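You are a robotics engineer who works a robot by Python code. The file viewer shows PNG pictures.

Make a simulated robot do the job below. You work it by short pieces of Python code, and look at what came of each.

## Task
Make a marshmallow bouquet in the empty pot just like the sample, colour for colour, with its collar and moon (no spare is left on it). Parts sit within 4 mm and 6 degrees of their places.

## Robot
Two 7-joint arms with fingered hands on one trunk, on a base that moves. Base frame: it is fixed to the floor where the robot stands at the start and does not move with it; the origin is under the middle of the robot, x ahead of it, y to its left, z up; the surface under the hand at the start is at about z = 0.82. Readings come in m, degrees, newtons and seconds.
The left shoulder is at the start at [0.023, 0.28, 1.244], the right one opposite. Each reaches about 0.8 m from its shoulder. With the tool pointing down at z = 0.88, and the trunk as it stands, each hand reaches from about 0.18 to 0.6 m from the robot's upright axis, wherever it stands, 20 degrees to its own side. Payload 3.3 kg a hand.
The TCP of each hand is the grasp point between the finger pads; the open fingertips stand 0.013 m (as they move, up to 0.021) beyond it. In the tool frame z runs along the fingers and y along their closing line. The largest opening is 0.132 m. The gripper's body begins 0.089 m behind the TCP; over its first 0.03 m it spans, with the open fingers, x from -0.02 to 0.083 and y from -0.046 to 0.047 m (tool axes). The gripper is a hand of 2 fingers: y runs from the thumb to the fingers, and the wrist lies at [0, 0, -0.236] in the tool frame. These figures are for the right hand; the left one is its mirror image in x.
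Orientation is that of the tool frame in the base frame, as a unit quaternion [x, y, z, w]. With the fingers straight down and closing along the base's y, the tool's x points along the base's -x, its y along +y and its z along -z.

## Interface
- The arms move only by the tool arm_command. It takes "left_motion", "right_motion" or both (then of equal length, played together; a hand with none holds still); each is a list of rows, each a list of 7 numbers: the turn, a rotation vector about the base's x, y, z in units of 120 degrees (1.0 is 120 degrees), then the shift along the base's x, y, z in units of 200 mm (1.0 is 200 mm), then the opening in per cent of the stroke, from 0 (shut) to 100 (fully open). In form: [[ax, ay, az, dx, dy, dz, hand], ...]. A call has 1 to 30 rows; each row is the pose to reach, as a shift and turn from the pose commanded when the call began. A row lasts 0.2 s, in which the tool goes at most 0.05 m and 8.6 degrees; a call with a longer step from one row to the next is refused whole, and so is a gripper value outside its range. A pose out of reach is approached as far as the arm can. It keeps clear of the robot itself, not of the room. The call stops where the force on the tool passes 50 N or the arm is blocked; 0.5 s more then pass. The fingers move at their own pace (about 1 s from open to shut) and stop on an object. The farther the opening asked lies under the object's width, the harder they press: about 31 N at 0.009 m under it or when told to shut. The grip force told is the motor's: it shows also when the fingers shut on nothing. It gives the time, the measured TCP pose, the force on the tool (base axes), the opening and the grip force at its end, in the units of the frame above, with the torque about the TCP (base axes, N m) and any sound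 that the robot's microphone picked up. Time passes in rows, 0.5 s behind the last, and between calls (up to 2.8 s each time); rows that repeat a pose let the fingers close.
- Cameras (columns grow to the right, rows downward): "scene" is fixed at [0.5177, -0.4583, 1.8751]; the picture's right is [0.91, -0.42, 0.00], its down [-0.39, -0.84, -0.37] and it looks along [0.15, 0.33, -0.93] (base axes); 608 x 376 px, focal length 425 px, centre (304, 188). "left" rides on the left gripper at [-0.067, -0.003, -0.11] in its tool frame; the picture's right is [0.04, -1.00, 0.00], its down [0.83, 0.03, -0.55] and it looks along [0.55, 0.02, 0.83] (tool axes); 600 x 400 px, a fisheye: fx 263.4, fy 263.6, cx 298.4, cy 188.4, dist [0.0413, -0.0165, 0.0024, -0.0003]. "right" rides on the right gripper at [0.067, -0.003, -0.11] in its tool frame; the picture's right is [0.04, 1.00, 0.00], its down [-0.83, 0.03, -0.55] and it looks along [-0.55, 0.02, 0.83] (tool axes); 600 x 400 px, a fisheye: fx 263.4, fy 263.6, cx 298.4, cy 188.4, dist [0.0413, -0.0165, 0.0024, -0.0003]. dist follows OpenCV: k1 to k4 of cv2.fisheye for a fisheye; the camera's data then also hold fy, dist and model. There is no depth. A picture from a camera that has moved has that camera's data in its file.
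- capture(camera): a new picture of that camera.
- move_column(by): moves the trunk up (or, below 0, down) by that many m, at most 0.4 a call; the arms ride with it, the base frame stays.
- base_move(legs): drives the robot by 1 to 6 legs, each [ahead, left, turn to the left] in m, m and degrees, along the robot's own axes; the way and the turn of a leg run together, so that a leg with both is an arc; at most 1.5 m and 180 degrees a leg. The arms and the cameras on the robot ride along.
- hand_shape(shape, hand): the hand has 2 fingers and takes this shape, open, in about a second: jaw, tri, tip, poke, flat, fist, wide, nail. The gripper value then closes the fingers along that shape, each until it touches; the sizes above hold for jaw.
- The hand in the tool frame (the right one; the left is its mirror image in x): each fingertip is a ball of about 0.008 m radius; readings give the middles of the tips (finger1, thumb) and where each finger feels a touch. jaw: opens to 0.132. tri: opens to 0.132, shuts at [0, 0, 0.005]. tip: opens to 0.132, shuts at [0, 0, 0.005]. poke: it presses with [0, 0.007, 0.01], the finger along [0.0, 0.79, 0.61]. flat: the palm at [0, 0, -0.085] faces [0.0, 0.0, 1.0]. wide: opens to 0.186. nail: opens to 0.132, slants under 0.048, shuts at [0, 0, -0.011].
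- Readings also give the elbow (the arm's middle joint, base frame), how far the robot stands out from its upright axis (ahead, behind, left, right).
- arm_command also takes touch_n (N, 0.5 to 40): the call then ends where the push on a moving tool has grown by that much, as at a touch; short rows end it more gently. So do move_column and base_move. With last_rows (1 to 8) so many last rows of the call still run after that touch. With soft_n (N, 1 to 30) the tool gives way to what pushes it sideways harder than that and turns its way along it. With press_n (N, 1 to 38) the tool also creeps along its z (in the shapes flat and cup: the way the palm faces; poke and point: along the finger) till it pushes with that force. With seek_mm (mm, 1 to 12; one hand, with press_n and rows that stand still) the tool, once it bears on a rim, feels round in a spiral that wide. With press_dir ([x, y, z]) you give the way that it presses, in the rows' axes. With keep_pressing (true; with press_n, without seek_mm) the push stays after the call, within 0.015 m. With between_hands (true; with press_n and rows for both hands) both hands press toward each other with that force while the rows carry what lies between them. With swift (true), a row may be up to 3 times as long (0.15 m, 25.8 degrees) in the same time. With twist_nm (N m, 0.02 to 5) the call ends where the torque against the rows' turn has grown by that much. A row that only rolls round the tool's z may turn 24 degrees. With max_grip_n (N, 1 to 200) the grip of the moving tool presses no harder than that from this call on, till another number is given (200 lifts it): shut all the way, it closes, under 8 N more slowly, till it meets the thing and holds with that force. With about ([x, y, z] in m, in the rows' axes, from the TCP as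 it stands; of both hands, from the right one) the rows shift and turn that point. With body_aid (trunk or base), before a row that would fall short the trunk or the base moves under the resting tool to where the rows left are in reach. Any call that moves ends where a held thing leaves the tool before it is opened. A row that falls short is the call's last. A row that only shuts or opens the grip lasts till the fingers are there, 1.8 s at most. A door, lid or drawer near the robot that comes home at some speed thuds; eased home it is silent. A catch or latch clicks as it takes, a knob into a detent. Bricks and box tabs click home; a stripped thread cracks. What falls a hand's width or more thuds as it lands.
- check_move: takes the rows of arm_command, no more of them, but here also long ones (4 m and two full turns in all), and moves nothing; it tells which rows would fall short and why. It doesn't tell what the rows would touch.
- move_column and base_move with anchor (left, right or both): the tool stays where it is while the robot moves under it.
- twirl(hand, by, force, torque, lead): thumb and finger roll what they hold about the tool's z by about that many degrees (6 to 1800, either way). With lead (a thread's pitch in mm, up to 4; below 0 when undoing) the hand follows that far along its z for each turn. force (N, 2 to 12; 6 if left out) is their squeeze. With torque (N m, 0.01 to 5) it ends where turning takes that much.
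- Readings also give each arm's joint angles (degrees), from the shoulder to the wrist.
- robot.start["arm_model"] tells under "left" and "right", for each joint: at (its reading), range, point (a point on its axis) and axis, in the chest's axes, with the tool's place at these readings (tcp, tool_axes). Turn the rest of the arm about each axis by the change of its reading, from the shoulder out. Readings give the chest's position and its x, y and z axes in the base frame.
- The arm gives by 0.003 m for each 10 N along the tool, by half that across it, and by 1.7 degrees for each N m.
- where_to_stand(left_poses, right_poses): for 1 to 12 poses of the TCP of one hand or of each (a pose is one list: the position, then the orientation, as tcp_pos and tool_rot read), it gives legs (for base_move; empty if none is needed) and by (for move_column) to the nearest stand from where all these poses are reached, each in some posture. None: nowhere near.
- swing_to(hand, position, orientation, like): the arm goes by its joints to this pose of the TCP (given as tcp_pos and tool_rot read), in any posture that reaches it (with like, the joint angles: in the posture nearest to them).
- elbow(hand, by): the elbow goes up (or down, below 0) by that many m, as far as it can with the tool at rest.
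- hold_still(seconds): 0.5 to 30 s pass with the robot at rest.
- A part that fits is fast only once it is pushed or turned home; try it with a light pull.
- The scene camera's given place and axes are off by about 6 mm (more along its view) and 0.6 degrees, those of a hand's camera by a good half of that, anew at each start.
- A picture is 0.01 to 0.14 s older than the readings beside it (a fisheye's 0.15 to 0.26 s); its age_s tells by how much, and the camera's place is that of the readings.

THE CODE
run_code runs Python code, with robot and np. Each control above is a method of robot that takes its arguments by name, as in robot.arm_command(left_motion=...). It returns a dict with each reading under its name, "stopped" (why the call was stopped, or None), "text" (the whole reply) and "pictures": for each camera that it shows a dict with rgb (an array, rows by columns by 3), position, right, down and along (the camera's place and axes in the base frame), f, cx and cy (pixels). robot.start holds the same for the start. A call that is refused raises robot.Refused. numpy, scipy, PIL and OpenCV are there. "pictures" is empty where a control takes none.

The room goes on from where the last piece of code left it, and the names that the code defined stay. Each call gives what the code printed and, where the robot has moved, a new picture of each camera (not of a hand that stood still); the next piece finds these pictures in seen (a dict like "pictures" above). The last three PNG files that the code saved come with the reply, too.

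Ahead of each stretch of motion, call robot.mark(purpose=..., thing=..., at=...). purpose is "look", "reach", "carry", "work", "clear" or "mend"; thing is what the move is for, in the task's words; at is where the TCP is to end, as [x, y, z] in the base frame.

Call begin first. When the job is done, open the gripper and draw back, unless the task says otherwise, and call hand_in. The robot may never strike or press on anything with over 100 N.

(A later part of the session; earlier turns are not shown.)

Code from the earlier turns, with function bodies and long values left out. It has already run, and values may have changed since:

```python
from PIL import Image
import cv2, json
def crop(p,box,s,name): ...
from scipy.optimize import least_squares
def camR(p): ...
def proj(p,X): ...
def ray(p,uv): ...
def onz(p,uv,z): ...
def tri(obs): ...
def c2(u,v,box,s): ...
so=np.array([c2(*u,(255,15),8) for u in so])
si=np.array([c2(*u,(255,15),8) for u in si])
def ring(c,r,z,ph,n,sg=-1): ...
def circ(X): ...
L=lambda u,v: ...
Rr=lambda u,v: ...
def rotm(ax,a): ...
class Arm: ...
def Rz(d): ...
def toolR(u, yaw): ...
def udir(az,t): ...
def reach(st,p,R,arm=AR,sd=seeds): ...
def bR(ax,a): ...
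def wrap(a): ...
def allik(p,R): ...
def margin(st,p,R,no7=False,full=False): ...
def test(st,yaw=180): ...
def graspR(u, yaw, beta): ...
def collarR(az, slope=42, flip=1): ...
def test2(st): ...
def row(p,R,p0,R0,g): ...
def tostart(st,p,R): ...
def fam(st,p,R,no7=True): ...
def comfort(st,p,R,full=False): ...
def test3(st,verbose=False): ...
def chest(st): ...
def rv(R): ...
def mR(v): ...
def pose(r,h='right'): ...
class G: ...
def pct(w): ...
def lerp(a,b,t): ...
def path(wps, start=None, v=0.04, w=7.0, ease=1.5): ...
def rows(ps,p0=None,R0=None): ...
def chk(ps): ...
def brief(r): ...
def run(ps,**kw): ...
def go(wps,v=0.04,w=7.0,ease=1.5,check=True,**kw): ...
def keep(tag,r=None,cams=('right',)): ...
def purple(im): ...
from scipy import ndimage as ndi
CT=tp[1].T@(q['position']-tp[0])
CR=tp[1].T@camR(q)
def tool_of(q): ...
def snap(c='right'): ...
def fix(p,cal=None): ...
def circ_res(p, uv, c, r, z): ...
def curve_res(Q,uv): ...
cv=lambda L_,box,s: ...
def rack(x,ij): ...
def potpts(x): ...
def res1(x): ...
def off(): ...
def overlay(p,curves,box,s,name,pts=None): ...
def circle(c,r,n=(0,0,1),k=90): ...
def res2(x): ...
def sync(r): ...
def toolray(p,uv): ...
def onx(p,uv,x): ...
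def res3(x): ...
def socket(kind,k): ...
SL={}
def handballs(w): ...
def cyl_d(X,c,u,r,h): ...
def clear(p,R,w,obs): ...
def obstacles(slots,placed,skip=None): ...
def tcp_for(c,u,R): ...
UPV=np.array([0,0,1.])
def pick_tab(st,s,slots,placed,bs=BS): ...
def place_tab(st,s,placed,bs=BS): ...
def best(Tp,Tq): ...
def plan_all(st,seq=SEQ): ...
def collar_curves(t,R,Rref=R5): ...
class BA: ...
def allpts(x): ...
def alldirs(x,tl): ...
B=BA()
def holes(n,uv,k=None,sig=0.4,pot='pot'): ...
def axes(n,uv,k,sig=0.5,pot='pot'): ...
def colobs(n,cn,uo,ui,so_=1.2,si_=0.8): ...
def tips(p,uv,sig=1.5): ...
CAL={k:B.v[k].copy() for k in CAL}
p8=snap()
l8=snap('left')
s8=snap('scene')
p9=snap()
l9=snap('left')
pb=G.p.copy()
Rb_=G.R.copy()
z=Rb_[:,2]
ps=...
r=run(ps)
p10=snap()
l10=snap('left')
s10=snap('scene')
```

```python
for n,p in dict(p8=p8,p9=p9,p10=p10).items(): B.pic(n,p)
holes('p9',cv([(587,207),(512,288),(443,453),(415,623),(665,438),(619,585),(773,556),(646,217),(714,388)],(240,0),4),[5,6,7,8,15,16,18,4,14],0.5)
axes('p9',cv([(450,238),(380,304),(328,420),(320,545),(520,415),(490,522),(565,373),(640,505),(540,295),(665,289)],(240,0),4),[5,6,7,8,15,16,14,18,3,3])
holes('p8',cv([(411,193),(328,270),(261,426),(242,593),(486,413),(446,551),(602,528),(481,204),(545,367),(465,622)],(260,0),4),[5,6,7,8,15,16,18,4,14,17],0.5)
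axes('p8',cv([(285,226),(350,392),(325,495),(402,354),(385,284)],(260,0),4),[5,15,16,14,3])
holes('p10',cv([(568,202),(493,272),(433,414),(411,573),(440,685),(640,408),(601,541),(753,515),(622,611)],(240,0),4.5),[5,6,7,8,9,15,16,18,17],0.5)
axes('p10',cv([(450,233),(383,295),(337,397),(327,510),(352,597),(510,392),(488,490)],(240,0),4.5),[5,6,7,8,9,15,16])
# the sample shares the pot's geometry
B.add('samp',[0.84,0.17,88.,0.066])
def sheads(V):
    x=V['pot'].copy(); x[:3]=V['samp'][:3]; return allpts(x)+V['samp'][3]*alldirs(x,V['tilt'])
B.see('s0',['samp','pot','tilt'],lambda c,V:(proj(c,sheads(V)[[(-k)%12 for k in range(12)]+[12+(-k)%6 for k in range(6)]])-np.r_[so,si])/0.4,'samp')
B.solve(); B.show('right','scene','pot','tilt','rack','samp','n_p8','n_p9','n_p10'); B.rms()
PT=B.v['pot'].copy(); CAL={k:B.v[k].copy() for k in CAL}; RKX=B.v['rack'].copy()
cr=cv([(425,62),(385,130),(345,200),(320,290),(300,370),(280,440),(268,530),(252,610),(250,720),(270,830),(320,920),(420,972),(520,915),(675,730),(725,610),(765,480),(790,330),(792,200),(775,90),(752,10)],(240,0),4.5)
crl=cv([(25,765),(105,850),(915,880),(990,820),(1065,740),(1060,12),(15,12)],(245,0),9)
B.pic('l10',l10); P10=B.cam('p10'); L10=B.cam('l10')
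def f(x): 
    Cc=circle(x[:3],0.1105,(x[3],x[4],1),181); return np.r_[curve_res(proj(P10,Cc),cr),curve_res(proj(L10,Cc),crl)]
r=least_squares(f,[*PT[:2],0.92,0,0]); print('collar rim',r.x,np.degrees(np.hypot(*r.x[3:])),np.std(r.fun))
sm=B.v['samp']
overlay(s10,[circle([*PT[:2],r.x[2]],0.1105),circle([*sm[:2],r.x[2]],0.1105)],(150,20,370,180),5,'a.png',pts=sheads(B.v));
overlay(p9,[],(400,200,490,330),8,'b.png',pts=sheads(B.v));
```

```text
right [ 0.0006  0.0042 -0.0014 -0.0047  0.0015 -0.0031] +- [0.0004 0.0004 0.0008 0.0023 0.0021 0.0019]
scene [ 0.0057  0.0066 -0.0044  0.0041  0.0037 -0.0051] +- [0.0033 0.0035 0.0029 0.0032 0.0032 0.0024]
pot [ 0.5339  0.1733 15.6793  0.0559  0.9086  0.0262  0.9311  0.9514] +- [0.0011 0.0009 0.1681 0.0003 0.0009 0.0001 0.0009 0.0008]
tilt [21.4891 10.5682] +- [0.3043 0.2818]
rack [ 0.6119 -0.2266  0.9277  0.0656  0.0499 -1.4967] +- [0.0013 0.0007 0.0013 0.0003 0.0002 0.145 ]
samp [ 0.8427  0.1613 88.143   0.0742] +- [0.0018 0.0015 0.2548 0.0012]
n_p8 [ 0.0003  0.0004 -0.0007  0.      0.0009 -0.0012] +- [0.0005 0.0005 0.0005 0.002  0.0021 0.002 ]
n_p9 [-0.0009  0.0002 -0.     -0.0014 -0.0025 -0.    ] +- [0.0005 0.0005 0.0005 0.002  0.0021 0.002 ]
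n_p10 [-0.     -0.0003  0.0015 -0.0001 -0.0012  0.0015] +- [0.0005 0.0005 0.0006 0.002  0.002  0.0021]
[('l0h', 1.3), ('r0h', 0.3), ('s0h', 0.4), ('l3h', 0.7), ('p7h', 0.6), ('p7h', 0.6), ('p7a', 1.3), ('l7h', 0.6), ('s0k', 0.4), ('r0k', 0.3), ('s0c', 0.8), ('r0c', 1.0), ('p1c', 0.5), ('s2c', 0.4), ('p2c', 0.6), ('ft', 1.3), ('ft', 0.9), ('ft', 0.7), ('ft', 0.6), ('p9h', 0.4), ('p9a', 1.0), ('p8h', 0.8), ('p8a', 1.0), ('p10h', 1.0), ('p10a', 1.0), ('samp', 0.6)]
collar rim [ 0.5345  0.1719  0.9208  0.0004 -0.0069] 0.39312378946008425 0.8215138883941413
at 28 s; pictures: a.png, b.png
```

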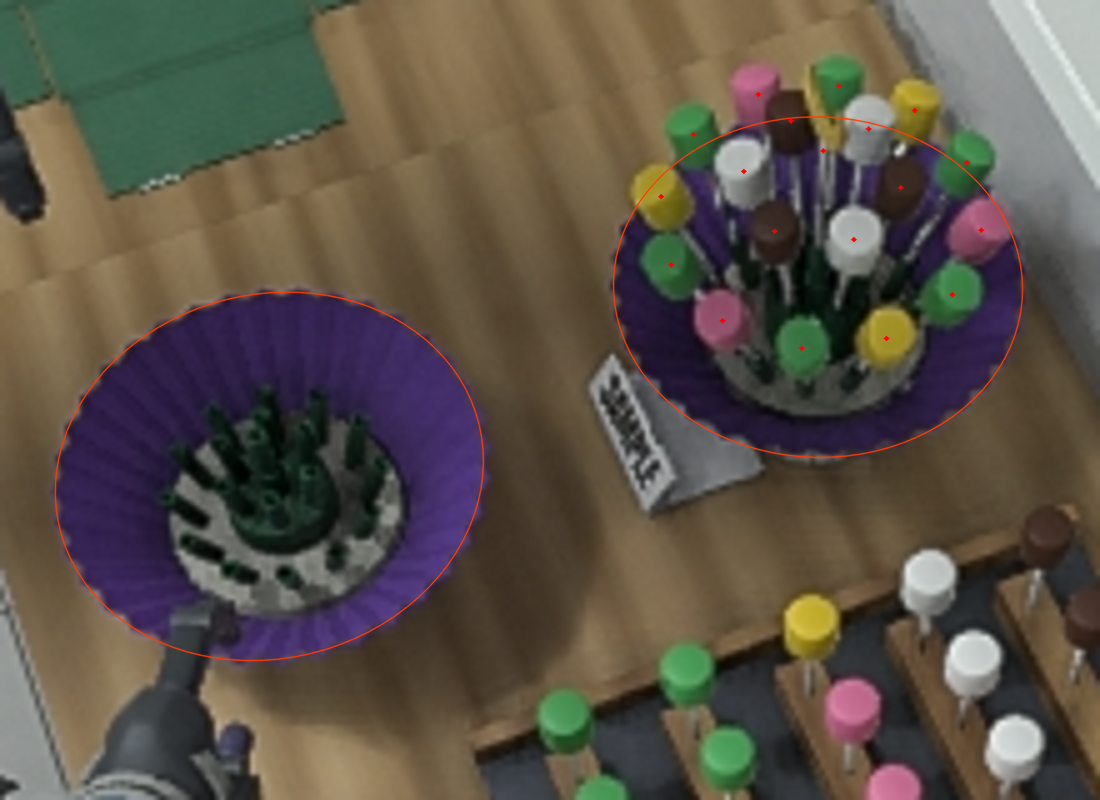

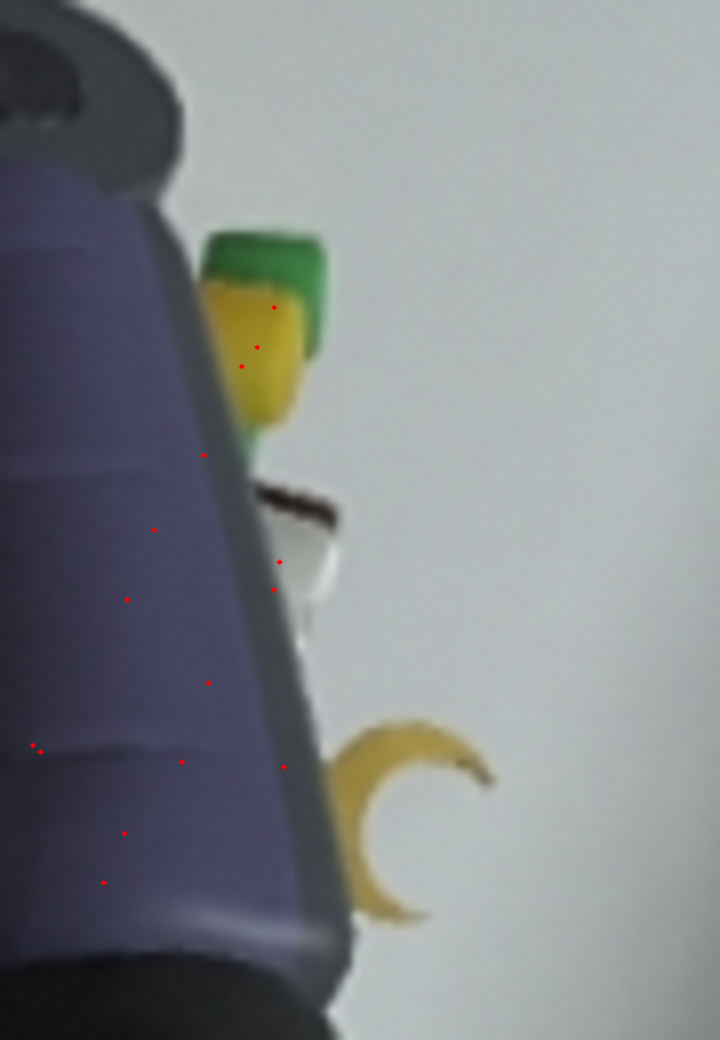

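```python
TO,TI=B.v['tilt']; LH=0.074
stA=(0.04,0.04,46,0.15)
for p in ([0.58,-0.05,1.06],[0.6,-0.1,1.06],[0.57,-0.1,1.06],[0.62,-0.06,1.06]):
    for yw,b in ((200,20),(220,20),(240,20),(200,30),(220,30),(240,30)):
        R=graspR(UPV,yw,b); print(p,yw,b,[round(comfort((0.045,0.04*f,46*f,0.15),np.array(p),R)) for f in (0,0.33,0.66,1)],comfort(stA,np.array(p),R,True)[1])
print(G.R)
```

```text
[0.58, -0.05, 1.06] 200 20 [20, 27, 23, 11] [ 106   80 -120  132  -72  -27   75]
[0.58, -0.05, 1.06] 220 20 [24, 31, 27, 10] [  3  84  -9 130 -74 -23  42]
[0.58, -0.05, 1.06] 240 20 [23, 33, 30, 2] [ 67  93 -80 125 -58 -13  14]
[0.58, -0.05, 1.06] 200 30 [28, 30, 21, 4] [ 118   79 -142  139  -63  -44   78]
[0.58, -0.05, 1.06] 220 30 [35, 37, 23, -2] [ 68  97 -91 136 -45 -33  32]
[0.58, -0.05, 1.06] 240 30 [36, 40, 26, -7] [ 65 101 -90 129 -36 -15   4]
[0.6, -0.1, 1.06] 200 20 [26, 28, 24, 2] [ 79  93 -91 129 -69 -25  58]
[0.6, -0.1, 1.06] 220 20 [29, 31, 28, -4] [ 74  99 -88 126 -58 -17  29]
[0.6, -0.1, 1.06] 240 20 [27, 33, 28, -6] [ 76 101 -91 120 -56  -6   3]
[0.6, -0.1, 1.06] 200 30 [34, 31, 22, -3] [ 64  98 -87 136 -53 -39  53]
[0.6, -0.1, 1.06] 220 30 [39, 38, 22, -12] [ 60 106 -90 131 -33 -24  18]
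[0.6, -0.1, 1.06] 240 30 [40, 40, 22, -14] [ 60 108 -90 123 -30  -5  -5]
[0.57, -0.1, 1.06] 200 20 [30, 27, 22, 2] [ 86  93 -98 136 -72 -28  65]
[0.57, -0.1, 1.06] 220 20 [33, 31, 25, -6] [ 72 101 -88 133 -58 -20  33]
[0.57, -0.1, 1.06] 240 20 [33, 33, 26, -9] [ 74 103 -90 128 -54 -10   6]
[0.57, -0.1, 1.06] 200 30 [34, 30, 15, -3] [ 64  98 -89 142 -56 -44  59]
[0.57, -0.1, 1.06] 220 30 [39, 36, 19, -14] [ 55 109 -89 137 -29 -28  19]
[0.57, -0.1, 1.06] 240 30 [40, 40, 21, -17] [ 56 111 -90 129 -26 -10  -5]
[0.62, -0.06, 1.06] 200 20 [14, 28, 26, 13] [ 117   82 -132  123  -66  -23   63]
[0.62, -0.06, 1.06] 220 20 [15, 31, 29, 6] [  3  88 -12 120 -66 -18  32]
[0.62, -0.06, 1.06] 240 20 [10, 33, 31, 3] [ 74  92 -86 115 -58  -7   6]
[0.62, -0.06, 1.06] 200 30 [27, 32, 28, 12] [  2  82 -12 130 -72 -40  60]
[0.62, -0.06, 1.06] 220 30 [31, 38, 31, -2] [ 72  97 -93 127 -44 -26  25]
[0.62, -0.06, 1.06] 240 30 [28, 40, 28, -5] [ 67 100 -89 119 -38  -8   0]
[[-0.8924  0.2955  0.3409]
 [ 0.4512  0.5826  0.6761]
 [ 0.0012  0.7571 -0.6532]]
at 28 s; pictures: none, as the robot has not moved
```

```python
R1=graspR(UPV,205,20); pI=np.array([0.605,-0.035,1.055])
robot.mark(purpose='reach',thing='yellow marshmallow',at=rack(RKX,[(2,4)])[0].tolist())
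w1=lerp((G.p,G.R,G.g),(pI,R1,pct(0.04)),0.3)
r=go([(np.array([0.49,0.01,1.01]),w1[1],w1[2],0.06),(pI,R1,pct(0.04))],v=0.04,w=7.5)
p11=snap()
print(r['robot x, y, heading'],r['chest position'])
# an arc whose chord is (-0.005, 0.04) in the floor frame
th=np.radians(46); ch=np.array([-0.005,0.04]); M=np.array([[np.sin(th),-(1-np.cos(th))],[1-np.cos(th),np.sin(th)]])/th; leg=np.linalg.solve(M,ch); print(leg)
r=robot.base_move(legs=[[float(leg[0]),float(leg[1]),46]],anchor='right'); sync(r); print(r['text'])
p12=snap(); crop(p11,(0,0,600,400),2,'a.png'); crop(p12,(0,0,600,400),2,'b.png')
```

```text
t 30.3 stop: None | p [ 0.6086 -0.0338  1.0554] err mm [3.6 1.2 0.4] rot [ 0.2 -0.1  0.1] | F [-0.1, 0.6, -0.4] open 0.0393 grip 0.2 q [84.9, -13.1, -93.6, 25.6, -64.6, -4.7, 13.0] {}
[0.0385, -0.002, 0.0] [0.0513, 0.0011, 1.3919]
[0.0113 0.0398]
t 37.3 stop: None | p [ 0.6077 -0.0421  1.0553] err mm [0. 0. 0.] rot [0. 0. 0.] | F [-0.1, -0.4, -0.3] open 0.0393 grip 0.2 q [68.5, 79.5, -77.9, 123.4, -74.7, -26.2, 60.9] {}
t: 37.3
left_tcp_pos: [0.212, 0.4858, 1.2356]
left_tool_rot: [-0.387, 0.922, 0.0, -0.001]
left_contact_force: [0.0, 0.3, -0.2]
left_wrist_torque: [0.0, 0.03, 0.0]
left_opening: 0.1317
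left_gripper_force: 0.1
left_shape: jaw
left_fingertips: [[-0.0005, 0.0745, 0.0048], [-0.0004, -0.0752, 0.0044]]
left_joint angles: [121.4, 14.2, -112.1, 78.0, -83.5, 32.3, -120.2]
left_elbow: [-0.0013, 0.4623, 1.5364]
right_tcp_pos: [0.6077, -0.0421, 1.0553]
right_tool_rot: [-0.211, 0.962, 0.037, 0.171]
right_contact_force: [-0.1, -0.4, -0.3]
right_wrist_torque: [0.02, -0.01, -0.01]
right_opening: 0.0393
right_gripper_force: 0.2
right_shape: jaw
right_fingertips: [[0.0002, 0.0279, 0.0055], [0.0003, -0.0271, 0.0037]]
right_joint angles: [68.5, 79.5, -77.9, 123.4, -74.7, -26.2, 60.9]
right_elbow: [0.5093, -0.2835, 1.3711]
trunk travel left (down, up): [-0.677, 0.084]
robot x, y, heading: [0.0399, 0.0393, 45.5]
stands out: [0.531, 0.3, 0.396, 0.629]
chest position: [0.0451, 0.0405, 1.3959]
chest axes: [[0.7018, 0.7124, -0.0044], [-0.7124, 0.7018, 0.0014], [0.0041, 0.0021, 1.0]]
at 37 s; pictures: scene, right, left, a.png, b.png
```

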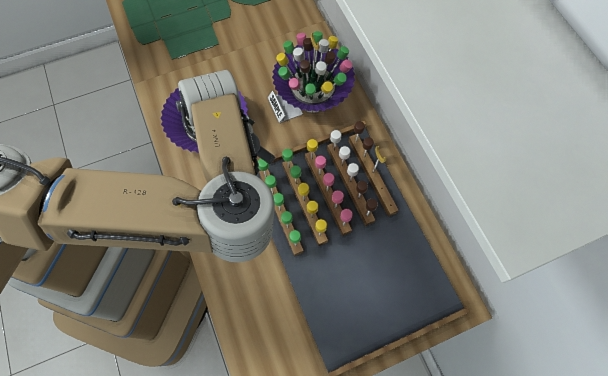

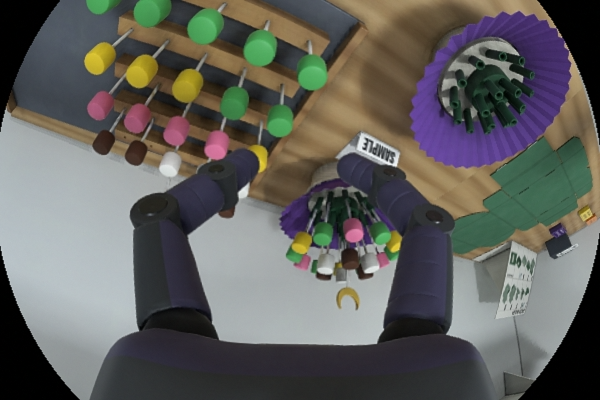

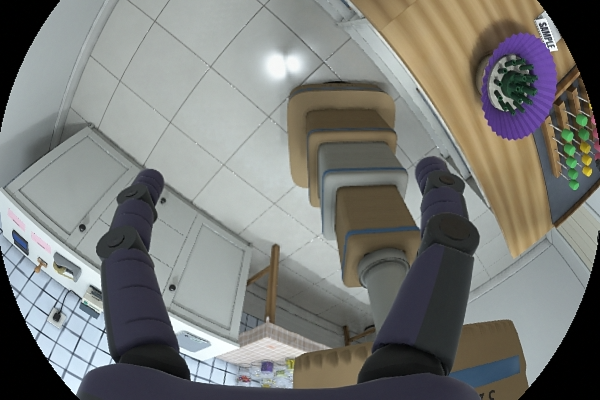

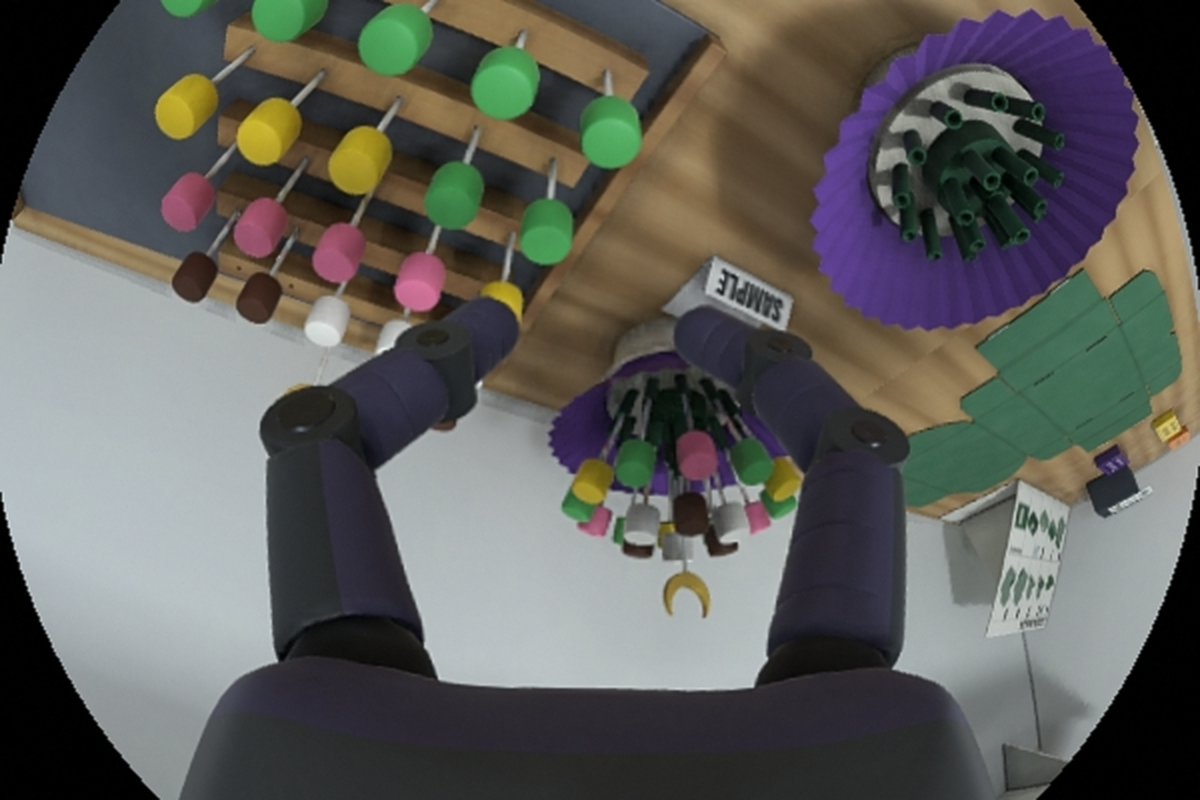

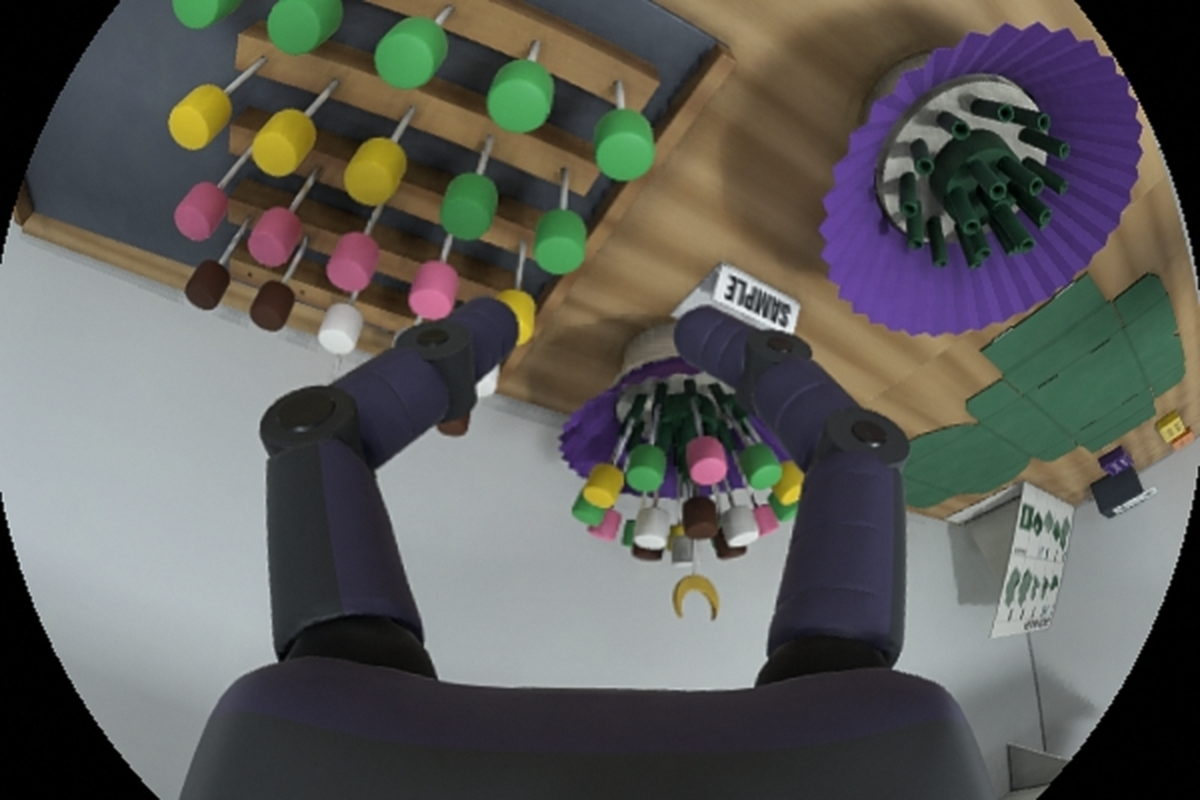

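```python
from scipy.spatial import ConvexHull
def basis(u):
    a=np.cross(u,[1,0.013,0.021]); a/=np.linalg.norm(a); return a,np.cross(u,a)
HD=[0.0125,0.0125,0.003]
def sil(cam,c,u,hd=None,n=48):
    r,h,rho=hd if hd is not None else HD; a,b=basis(u); t=np.linspace(0,2*np.pi,48,endpoint=False); ph=np.linspace(0,np.pi/2,4)
    rr=r-rho+rho*np.cos(ph); hh=h-rho+rho*np.sin(ph); rr=np.r_[rr,rr]; hh=np.r_[hh,-hh]
    X=c+(rr[:,None,None]*(np.cos(t)[:,None]*a+np.sin(t)[:,None]*b)[None]+hh[:,None,None]*u).reshape(-1,3)
    Q=proj(cam,X); Q=Q[ConvexHull(Q).vertices]; return np.r_[Q,Q[:1]]
def resamp(Q,n):
    s=np.r_[0,np.cumsum(np.linalg.norm(np.diff(Q,axis=0),axis=1))]; f=lambda t:np.c_[np.interp(t%s[-1],s,Q[:,0]),np.interp(t%s[-1],s,Q[:,1])]
    t=np.arange(n)/n*s[-1]; d=f(t+0.5)-f(t-0.5); d/=np.linalg.norm(d,axis=1)[:,None]; return f(t),np.c_[d[:,1],-d[:,0]]
def samp(im,uv): return np.stack([ndi.map_coordinates(im[...,k],[uv[...,1],uv[...,0]],order=1,mode='nearest') for k in range(im.shape[2])],-1)
def fim(p):
    if 'fl' not in p: p['fl']=p['rgb'].astype(float)
    return p['fl']
def ishead(col,ch):
    s=col.sum(-1)+1e-6; r,g,b=[col[...,k]/s for k in range(3)]
    return {'G':(g>0.44)&(r<0.3)&(s>110),'Y':(b<0.17)&(r>0.4)&(g>0.35),'P':(r>0.40)&(g<0.28)&(b>0.26),'B':(r>0.40)&(g<0.32)&(s<260),'W':(s>380)&(np.abs(r-b)<0.03)&(np.abs(g-b)<0.03)}[ch]
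def head_edges(p,cam,c,u,ch,rng=4.,n=48):
    im=fim(p); Q,N=resamp(sil(cam,c,u),n); s=np.arange(-rng-2,rng+2.01,0.25); uv=Q[:,None]+s[None,:,None]*N[:,None]; V=samp(im,uv)
    g=np.linalg.norm(ndi.gaussian_filter1d(V,2.5,axis=1,order=1),axis=2); out=[]
    for i in range(n):
        if uv[i,:,1].min()<1 or uv[i,:,0].min()<1 or uv[i,:,1].max()>im.shape[0]-2: continue
        ins=ishead(V[i],ch); cand=[k for k in range(8,len(s)-8) if g[i,k]>=g[i,k-1] and g[i,k]>g[i,k+1] and g[i,k]>2.0 and ins[k-7] and not ins[k+8]]
        if not cand: continue
        k=max(cand,key=lambda k:g[i,k]); dk=0.5*(g[i,k-1]-g[i,k+1])/(g[i,k-1]-2*g[i,k]+g[i,k+1]); out.append(Q[i]+(s[k]+0.25*dk)*N[i])
    return np.array(out).reshape(-1,2)
def fit_head(p,cam,c,u,ch,rng=5.,size=False,mask=None):
    c=np.array(c,float); d=c-cam['position']; d/=np.linalg.norm(d); a,b=basis(d); x=np.zeros(3)
    for it,rg in enumerate((rng,2.5)):
        E=head_edges(p,cam,c+x[0]*a+x[1]*b+x[2]*d,u,ch,rg)
        if mask is not None and len(E): E=E[mask(E)]
        if len(E)<12: return None
        f=lambda y:np.r_[curve_res(sil(cam,c+(y[0]*a+y[1]*b+y[2]*d)*1e-3,u),E),y[2]/(20 if size else 0.3)]
        r=least_squares(f,x*1e3,loss='cauchy',f_scale=0.4,diff_step=None,x_scale=1.0); x=r.x*1e-3
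    cc=c+x[0]*a+x[1]*b+x[2]*d; e=r.fun[:-1]
    return dict(c=cc,uv=proj(cam,cc)[0],E=E,n=int((np.abs(e)<0.7).sum()),med=float(np.median(e)),dd=x[2])
def draw(p,box,s,polys=(),pts=(),name=None,pts2=()):
    im=np.array(Image.fromarray(p['rgb']).crop(box).resize((int((box[2]-box[0])*s),int((box[3]-box[1])*s)),Image.BICUBIC)).copy()
    T=lambda uv:np.round((np.array(uv)+0.5-np.array(box[:2]))*s*16).astype(np.int32)
    for Q in polys: cv2.polylines(im,[T(Q)],False,(255,60,0),1,cv2.LINE_AA,4)
    for q in pts: cv2.circle(im,tuple(T(q).tolist()),24,(0,255,255),-1,cv2.LINE_AA,4)
    for q in pts2: cv2.circle(im,tuple(T(q).tolist()),30,(255,0,0),-1,cv2.LINE_AA,4)
    if name: Image.fromarray(im).save(name)
    return im
for nm,p in (('a',p11),('b',p12)):
    cam=fix(p); polys=[];pts=[]
    for s,ch in SL.items():
        c=rack(RKX,[s])[0]; f=fit_head(p,cam,c,UPV,ch,size=True)
        if f and f['n']>18: print(nm,s,ch,((f['c']-c)*1e3).round(1),f['n'],round(f['med'],2),round(f['dd']/np.linalg.norm(c-cam['position']),3)); polys.append(sil(cam,f['c'],UPV)); pts+=list(f['E'])
    draw(p,(70,0,340,190),4.5,polys,pts,nm+'.png')
overlay(p12,[],(400,0,590,180),6,'c.png',pts=allpts(PT));
```

```text
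a (0, 1) G [-2.2  4.   4.5] 22 -0.0 -0.025
a (0, 2) G [-3.2  2.4  4.3] 39 0.02 -0.023
a (0, 3) G [-3.3  1.   4.4] 45 -0.02 -0.023
a (0, 4) G [-3.  -0.2  4.6] 41 -0.02 -0.022
a (1, 0) Y [-5.1  6.8  6.5] 47 -0.02 -0.035
a (1, 1) Y [-5.6  5.   6.8] 48 -0.03 -0.035
a (1, 2) Y [-6.8  3.1  6.9] 44 -0.02 -0.037
a (1, 3) G [-6.6  1.   7. ] 47 -0.01 -0.036
a (1, 4) G [-6.6 -0.8  6.5] 46 -0.01 -0.034
a (2, 0) P [-8.5  6.9  6.7] 45 -0.02 -0.037
a (2, 1) P [-8.8  5.7  7.7] 44 -0.04 -0.04
a (2, 2) P [-8.1  2.8  6.2] 47 -0.01 -0.033
a (2, 3) P [-8.3  1.1  6.9] 47 -0.0 -0.035
a (2, 4) Y [-5.2 -0.1  3.9] 19 -0.01 -0.02
a (3, 0) B [-5.8  4.9  3.1] 45 -0.0 -0.02
a (3, 1) B [-7.3  3.7  3.4] 48 -0.01 -0.023
a (3, 2) W [-4.4  1.9  1.5] 33 -0.03 -0.013
a (3, 3) W [-1.2  0.7 -0.4] 20 -0.02 -0.002
b (0, 1) G [-1.5  3.1  3.6] 27 0.01 -0.019
b (0, 2) G [-2.7  1.6  3.8] 48 -0.03 -0.02
b (0, 3) G [-3.3  0.4  4.7] 45 -0.02 -0.024
b (0, 4) G [-2.8 -1.   4.3] 43 -0.01 -0.021
b (1, 0) Y [-4.6  5.7  5.9] 48 0.01 -0.031
b (1, 1) Y [-5.4  4.4  6.8] 47 -0.02 -0.034
b (1, 2) Y [-6.1  2.1  6. ] 44 -0.03 -0.032
b (1, 3) G [-6.4  0.2  6.7] 47 -0.02 -0.034
b (1, 4) G [-5.9 -1.3  5.4] 46 0.0 -0.029
b (2, 0) P [-9.   6.8  7.3] 44 -0.01 -0.039
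b (2, 1) P [-8.8  5.   7.8] 43 -0.05 -0.039
b (2, 2) P [-8.8  2.3  6.8] 46 -0.02 -0.036
b (2, 3) P [-6.9  0.4  5.7] 44 0.03 -0.029
b (2, 4) Y [-5.8 -1.   4.4] 27 -0.03 -0.023
b (3, 0) B [-4.1  3.5  1.9] 39 -0.02 -0.014
b (3, 1) B [-6.3  2.9  2.8] 46 -0.02 -0.019
b (3, 2) W [-5.1  1.5  2.3] 33 -0.05 -0.015
b (4, 4) B [ 0.5  0.6 -1.8] 21 0.03 0.003
at 37 s; pictures: a.png, b.png, c.png
```

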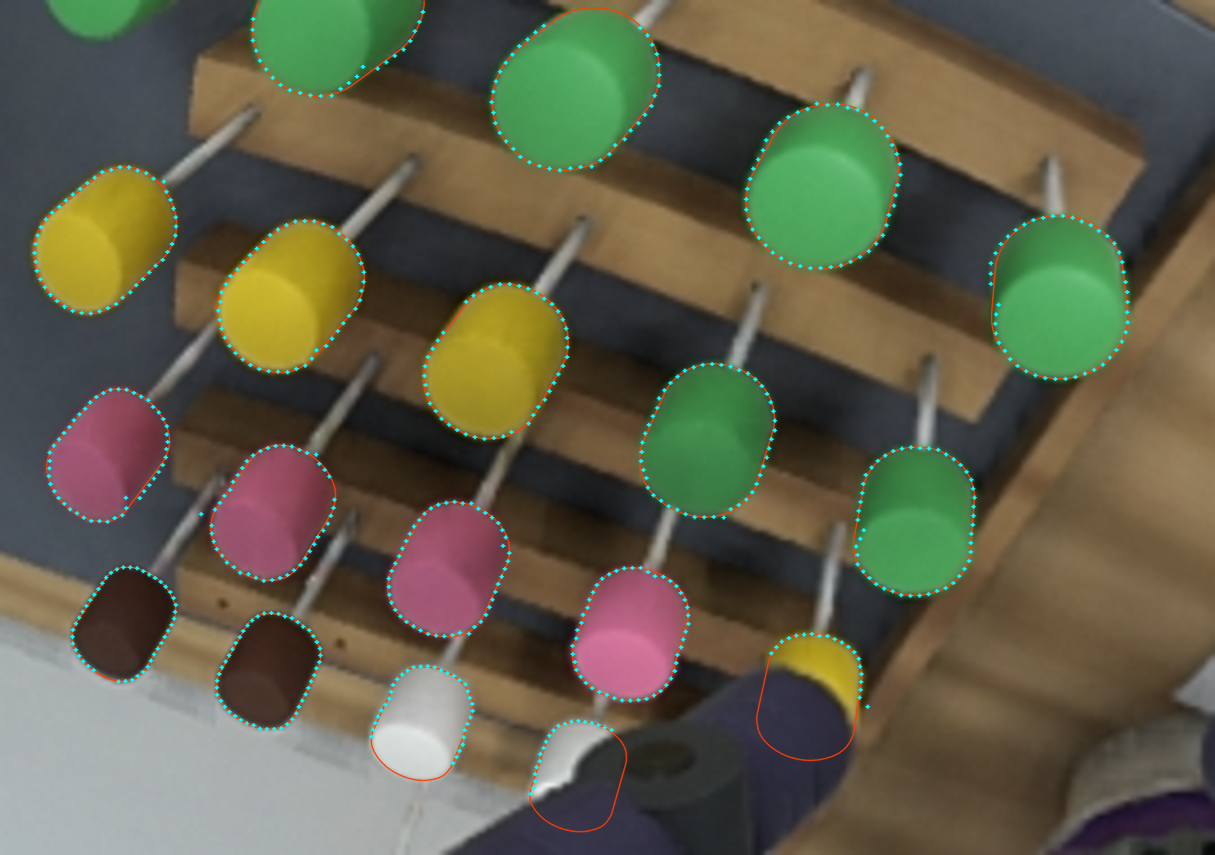

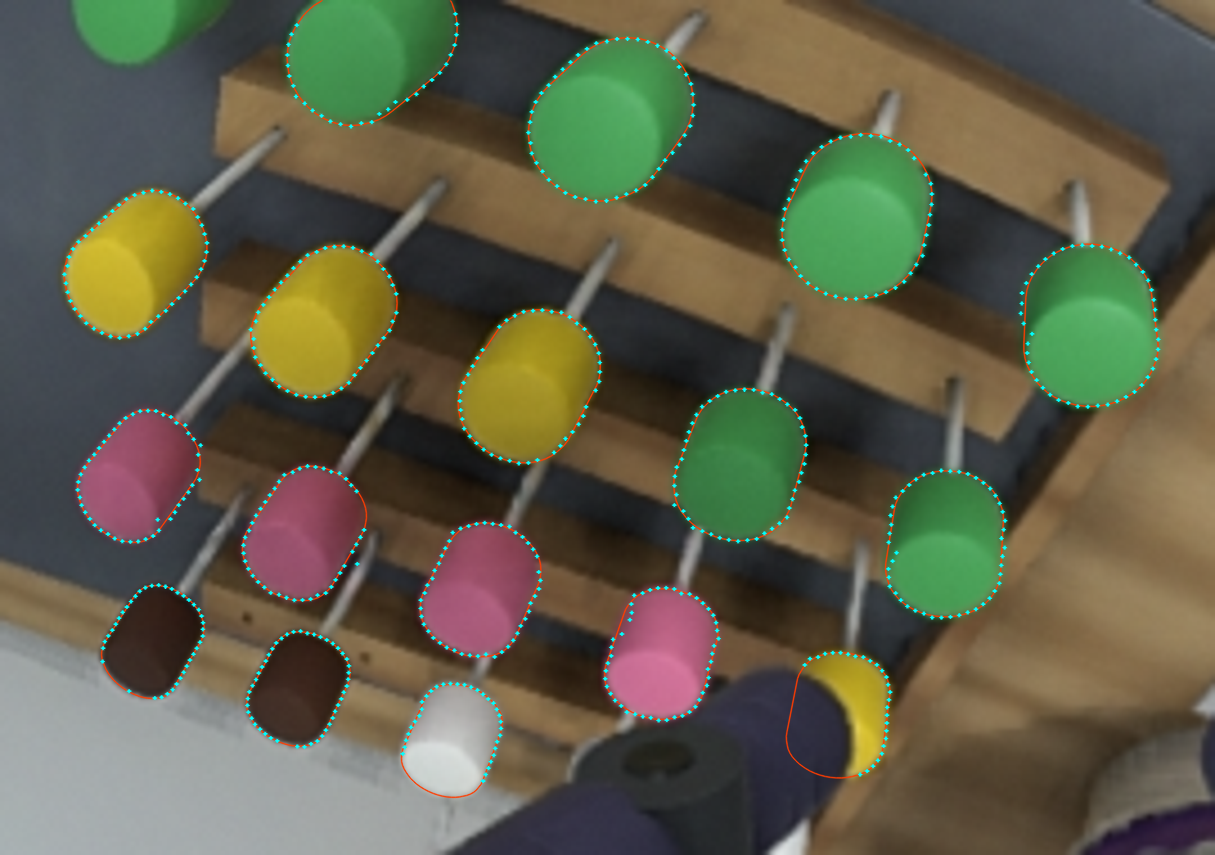

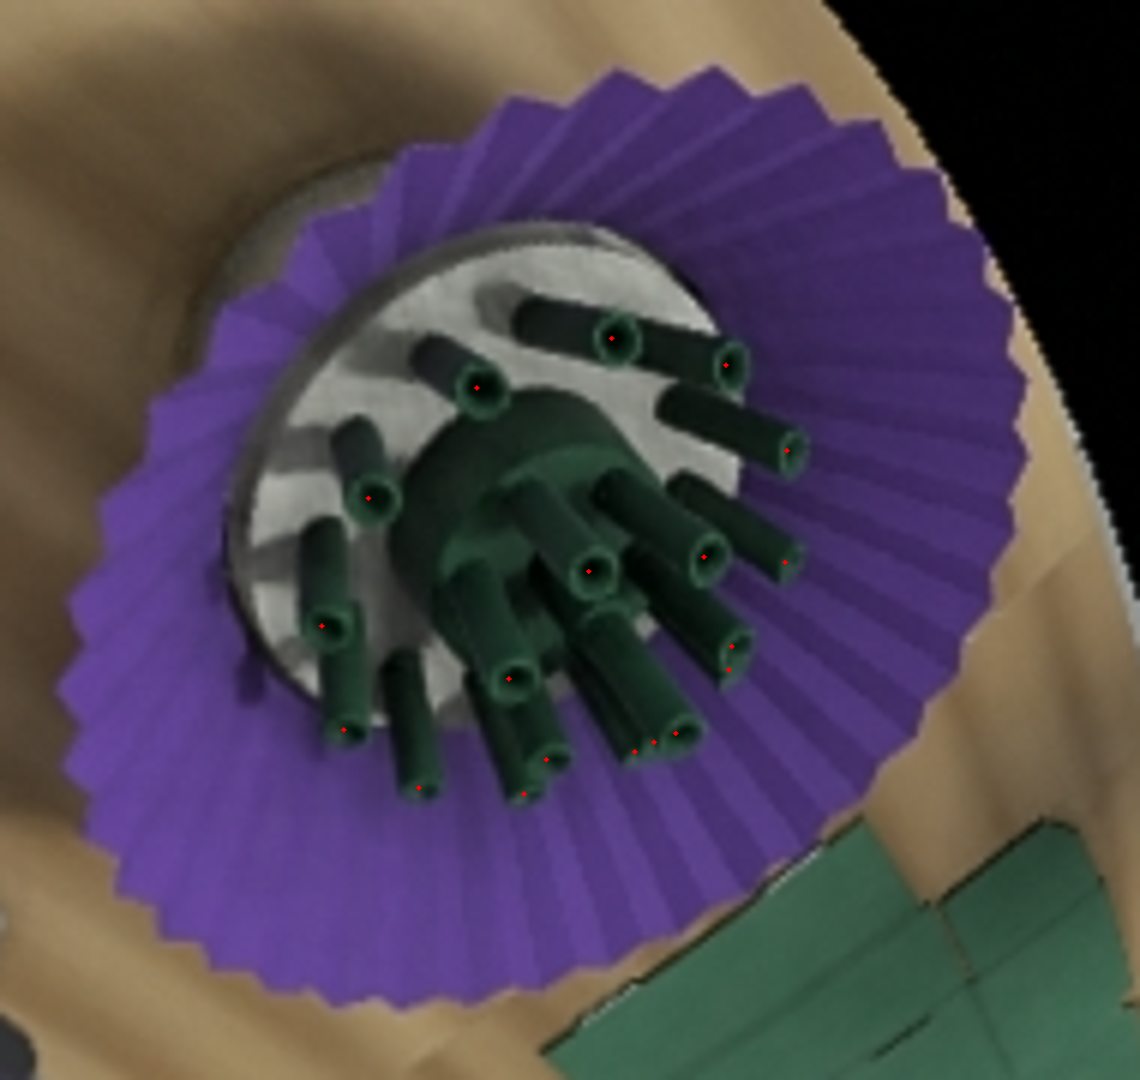

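```python
FH={}
for nm,p in (('p11',p11),('p12',p12)):
    B.pic(nm,p); cam=fix(p)
    for s,ch in SL.items():
        f=fit_head(p,cam,rack(RKX,[s])[0],UPV,ch,size=True)
        if f and f['n']>32: FH[nm,s]=f
def f(x): 
    o=[]
    for (nm,s),h in FH.items():
        if SL[s] in 'GYP': cam=fix(B.pics[nm]); o.append(curve_res(sil(cam,onz(cam,h['uv'],RKX[2])[0],UPV,x*1e-3),h['E']))
    return np.concatenate(o)
r=least_squares(f,[12.8,12.8,3],loss='cauchy',f_scale=0.4); print(r.x,np.std(r.fun)); HD=list(r.x*1e-3)
for s in SL: B.add('h%d%d'%s,np.zeros(2),0.0006)
def hpos(V,s): return rack(V['rack'],[s])[0]+np.r_[V['h%d%d'%s],0]
def add_heads(nm,slots,minn=32):
    cam=B.cam(nm); p=B.pics[nm]; k=0
    for s in slots:
        c=hpos(B.v,s); uv=proj(cam,c)[0]
        if not (20<uv[0]<580 and 5<uv[1]<330): continue
        f=fit_head(p,cam,c,UPV,SL[s])
        if f and f['n']>=minn:
            k+=1; B.see(nm,['rack','h%d%d'%s],(lambda s,uv:lambda c,V:(proj(c,hpos(V,s))[0]-uv)/0.25)(s,f['uv']),nm+'H')
    return k
print(add_heads('p11',SL),add_heads('p12',SL))
holes('p12',cv([(617,338),(729,365),(790,450),(787,562),(483,388),(375,498),(329,626),(348,731),(421,789),(594,572),(708,557),(514,679),(551,758),(680,733)],(400,0),6))
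B.solve(); B.show('right','pot','tilt','rack','samp','n_p11','n_p12')
PT=B.v['pot'].copy(); CAL={k:B.v[k].copy() for k in CAL}; RKX=B.v['rack'].copy()
print({s:(B.v['h%d%d'%s]*1e3).round(1).tolist() for s in SL})
cam=B.cam('p12')
for s,uv in (((1,0),(280,131)),((1,1),(441,183)),((1,2),(615,243)),((2,4),(862,543)),((2,1),(400,381))):
    d=ray(cam,c2(*uv,(70,0),4.5))[0]; c=hpos(B.v,s); o=cam['position']; t=((c-o)[:2]@d[:2])/(d[:2]@d[:2]); print(s,o+t*d-c)
HR,HH=HD[0],HD[1]
ST=(0.04,0.04,45.5,0.152)
slots=set(SL); placed=[]
Tp=pick_tab(ST,(2,4),slots,placed); Tq=place_tab(ST,('o',4),placed); print(best(Tp,Tq))
for b in (10,20,30): print(b,{k[1]:(round(v[0]),round(v[1]*1e3)) for k,v in Tp.items() if k[0]==b and v[0]>5}); print('   ',{k[1]:round(v[0]) for k,v in Tq.items() if k[0]==b and v[0]>5})
```

```text
[13.119  14.734   6.4461] 0.3188633273135632
15 15
p12 [ 7  6  5  4  8  9 10 11  0 16 15 17 12 18]
right [ 0.0006  0.0042 -0.0016 -0.0037  0.0015 -0.004 ] +- [0.0004 0.0004 0.0008 0.0018 0.0017 0.0015]
pot [ 0.5331  0.1731 15.7336  0.0558  0.9089  0.0261  0.9314  0.9516] +- [0.0009 0.0007 0.1331 0.0002 0.0008 0.0001 0.0008 0.0008]
tilt [21.4633 10.5492] +- [0.2996 0.28  ]
rack [ 0.6117 -0.2263  0.9273  0.0656  0.0498 -1.3773] +- [0.001  0.0006 0.0011 0.0003 0.0002 0.1175]
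samp [ 0.8417  0.1611 88.1967  0.0744] +- [0.0015 0.0012 0.2442 0.0012]
n_p11 [-0.0005 -0.     -0.     -0.0003 -0.0012 -0.0009] +- [0.0005 0.0005 0.0005 0.0018 0.0017 0.0016]
n_p12 [-0.0001  0.0001 -0.     -0.0001 -0.0008 -0.0004] +- [0.0005 0.0005 0.0004 0.0017 0.0015 0.0013]
{(0, 0): [0.0, 0.0], (0, 1): [0.0, 0.0], (0, 2): [-0.3, 0.1], (0, 3): [-0.3, 0.0], (0, 4): [0.2, -0.1], (1, 0): [0.7, 0.2], (1, 1): [0.5, 0.2], (1, 2): [-0.5, 0.0], (1, 3): [-0.2, -0.2], (1, 4): [-0.5, -0.2], (2, 0): [-0.1, 0.1], (2, 1): [0.6, 0.2], (2, 2): [-0.2, -0.2], (2, 3): [0.3, -0.2], (2, 4): [0.0, 0.0], (3, 0): [0.3, 0.1], (3, 1): [-0.7, 0.0], (3, 2): [0.0, -0.3], (3, 3): [0.0, 0.0], (3, 4): [0.0, 0.0], (4, 3): [0.0, 0.0], (4, 4): [0.0, 0.0]}
(1, 0) [-0.0009 -0.001  -0.0709]
(1, 1) [-0.0008 -0.0014 -0.0697]
(1, 2) [-0.0003 -0.0011 -0.0692]
(2, 4) [ 0.0005 -0.0023 -0.0716]
(2, 1) [-0.0006 -0.0014 -0.0681]
(np.float64(89.97636378820135), 20, 240, 270, 27, 22, np.float64(8.1), 50.0)
10 {np.int64(130): (8, 17), np.int64(140): (13, 11), np.int64(150): (18, 5), np.int64(220): (27, 7), np.int64(230): (25, 13), np.int64(240): (22, 12), np.int64(250): (18, 8), np.int64(260): (14, 6), np.int64(270): (10, 6)}
    {np.int64(200): 6, np.int64(210): 8, np.int64(220): 10, np.int64(230): 12, np.int64(240): 13, np.int64(250): 15, np.int64(260): 16, np.int64(270): 17, np.int64(280): 18, np.int64(290): 18, np.int64(300): 18, np.int64(310): 18}
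20 {np.int64(120): (14, 9), np.int64(130): (16, 14), np.int64(140): (18, 12), np.int64(150): (20, 7), np.int64(220): (27, 3), np.int64(230): (26, 9), np.int64(240): (27, 8), np.int64(250): (29, 6), np.int64(260): (23, 5), np.int64(270): (14, 6)}
    {np.int64(210): 6, np.int64(220): 10, np.int64(230): 14, np.int64(240): 17, np.int64(250): 19, np.int64(260): 20, np.int64(270): 22, np.int64(280): 22, np.int64(290): 24, np.int64(300): 24, np.int64(310): 23}
30 {np.int64(120): (9, 5), np.int64(130): (13, 9), np.int64(140): (15, 12), np.int64(150): (18, 8), np.int64(160): (21, 3), np.int64(230): (26, 6), np.int64(240): (25, 5), np.int64(250): (24, 3), np.int64(260): (25, 4), np.int64(270): (10, 6)}
    {np.int64(220): 8, np.int64(230): 12, np.int64(240): 16, np.int64(250): 20, np.int64(260): 22, np.int64(270): 26, np.int64(280): 27, np.int64(290): 28, np.int64(300): 28, np.int64(310): 28}
at 37 s; pictures: none, as the robot has not moved
```

```python
GH=0.001
J=dict(slot=(2,4),sock=('o',4),b=20,y1=240,y2=265)
def pick_pose(J):
    R=graspR(UPV,J['y1'],J['b']); c=hpos(B.v,J['slot']); return c,R,tcp_for(c,UPV,R)
c,R,pg=pick_pose(J)
robot.mark(purpose='reach',thing='yellow marshmallow',at=pg.tolist())
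r=go([(pg+[-0.01,0,0.07],R,pct(0.039),0.04),(pg+[0,0,0.034],R,pct(0.039),0,0.02)],v=0.04)
def tool_est(p):
    # mean of the reading and of the pose that the camera's data give
    t,R=tool_of(p); t2,R2=p['tool']; return (t+t2)/2,mR(0.5*rv(R2@R.T))@R
def rel_cam(p):
    # the calibrated camera in the tool frame
    q=dict(p); q['position']=CT; q['right'],q['down'],q['along']=CR.T; return fix(q)
ph=snap(); cam=fix(ph); f=fit_head(ph,cam,c,UPV,SL[J['slot']],size=True); print(f['n'],(f['c']-c)*1e3,(onz(cam,f['uv'],c[2])[0]-c)*1e3,(tool_of(ph)[0]-G.p)*1e3)
draw(ph,(180,0,420,240),4.5,[sil(cam,f['c'],UPV)],f['E'],'a.png',proj(cam,tool_of(ph)[0]+ph['ft']@tool_of(ph)[1].T));
```

```text
t 40.0 stop: None | p [ 0.7454 -0.0307  0.9675] err mm [-1.4  0.9  0.5] rot [-0.2  0.2 -0.3] | F [-0.1, -1.2, 1.1] open 0.0393 grip 0.0 q [63.1, 64.3, -82.4, 61.3, -50.8, 4.1, -18.0] {}
36 [ 1.943  -0.9331  0.192 ] [ 2.0221 -0.7965  0.    ] [-0.9382 -1.438   1.4093]
at 40 s; pictures: scene, right, a.png
```

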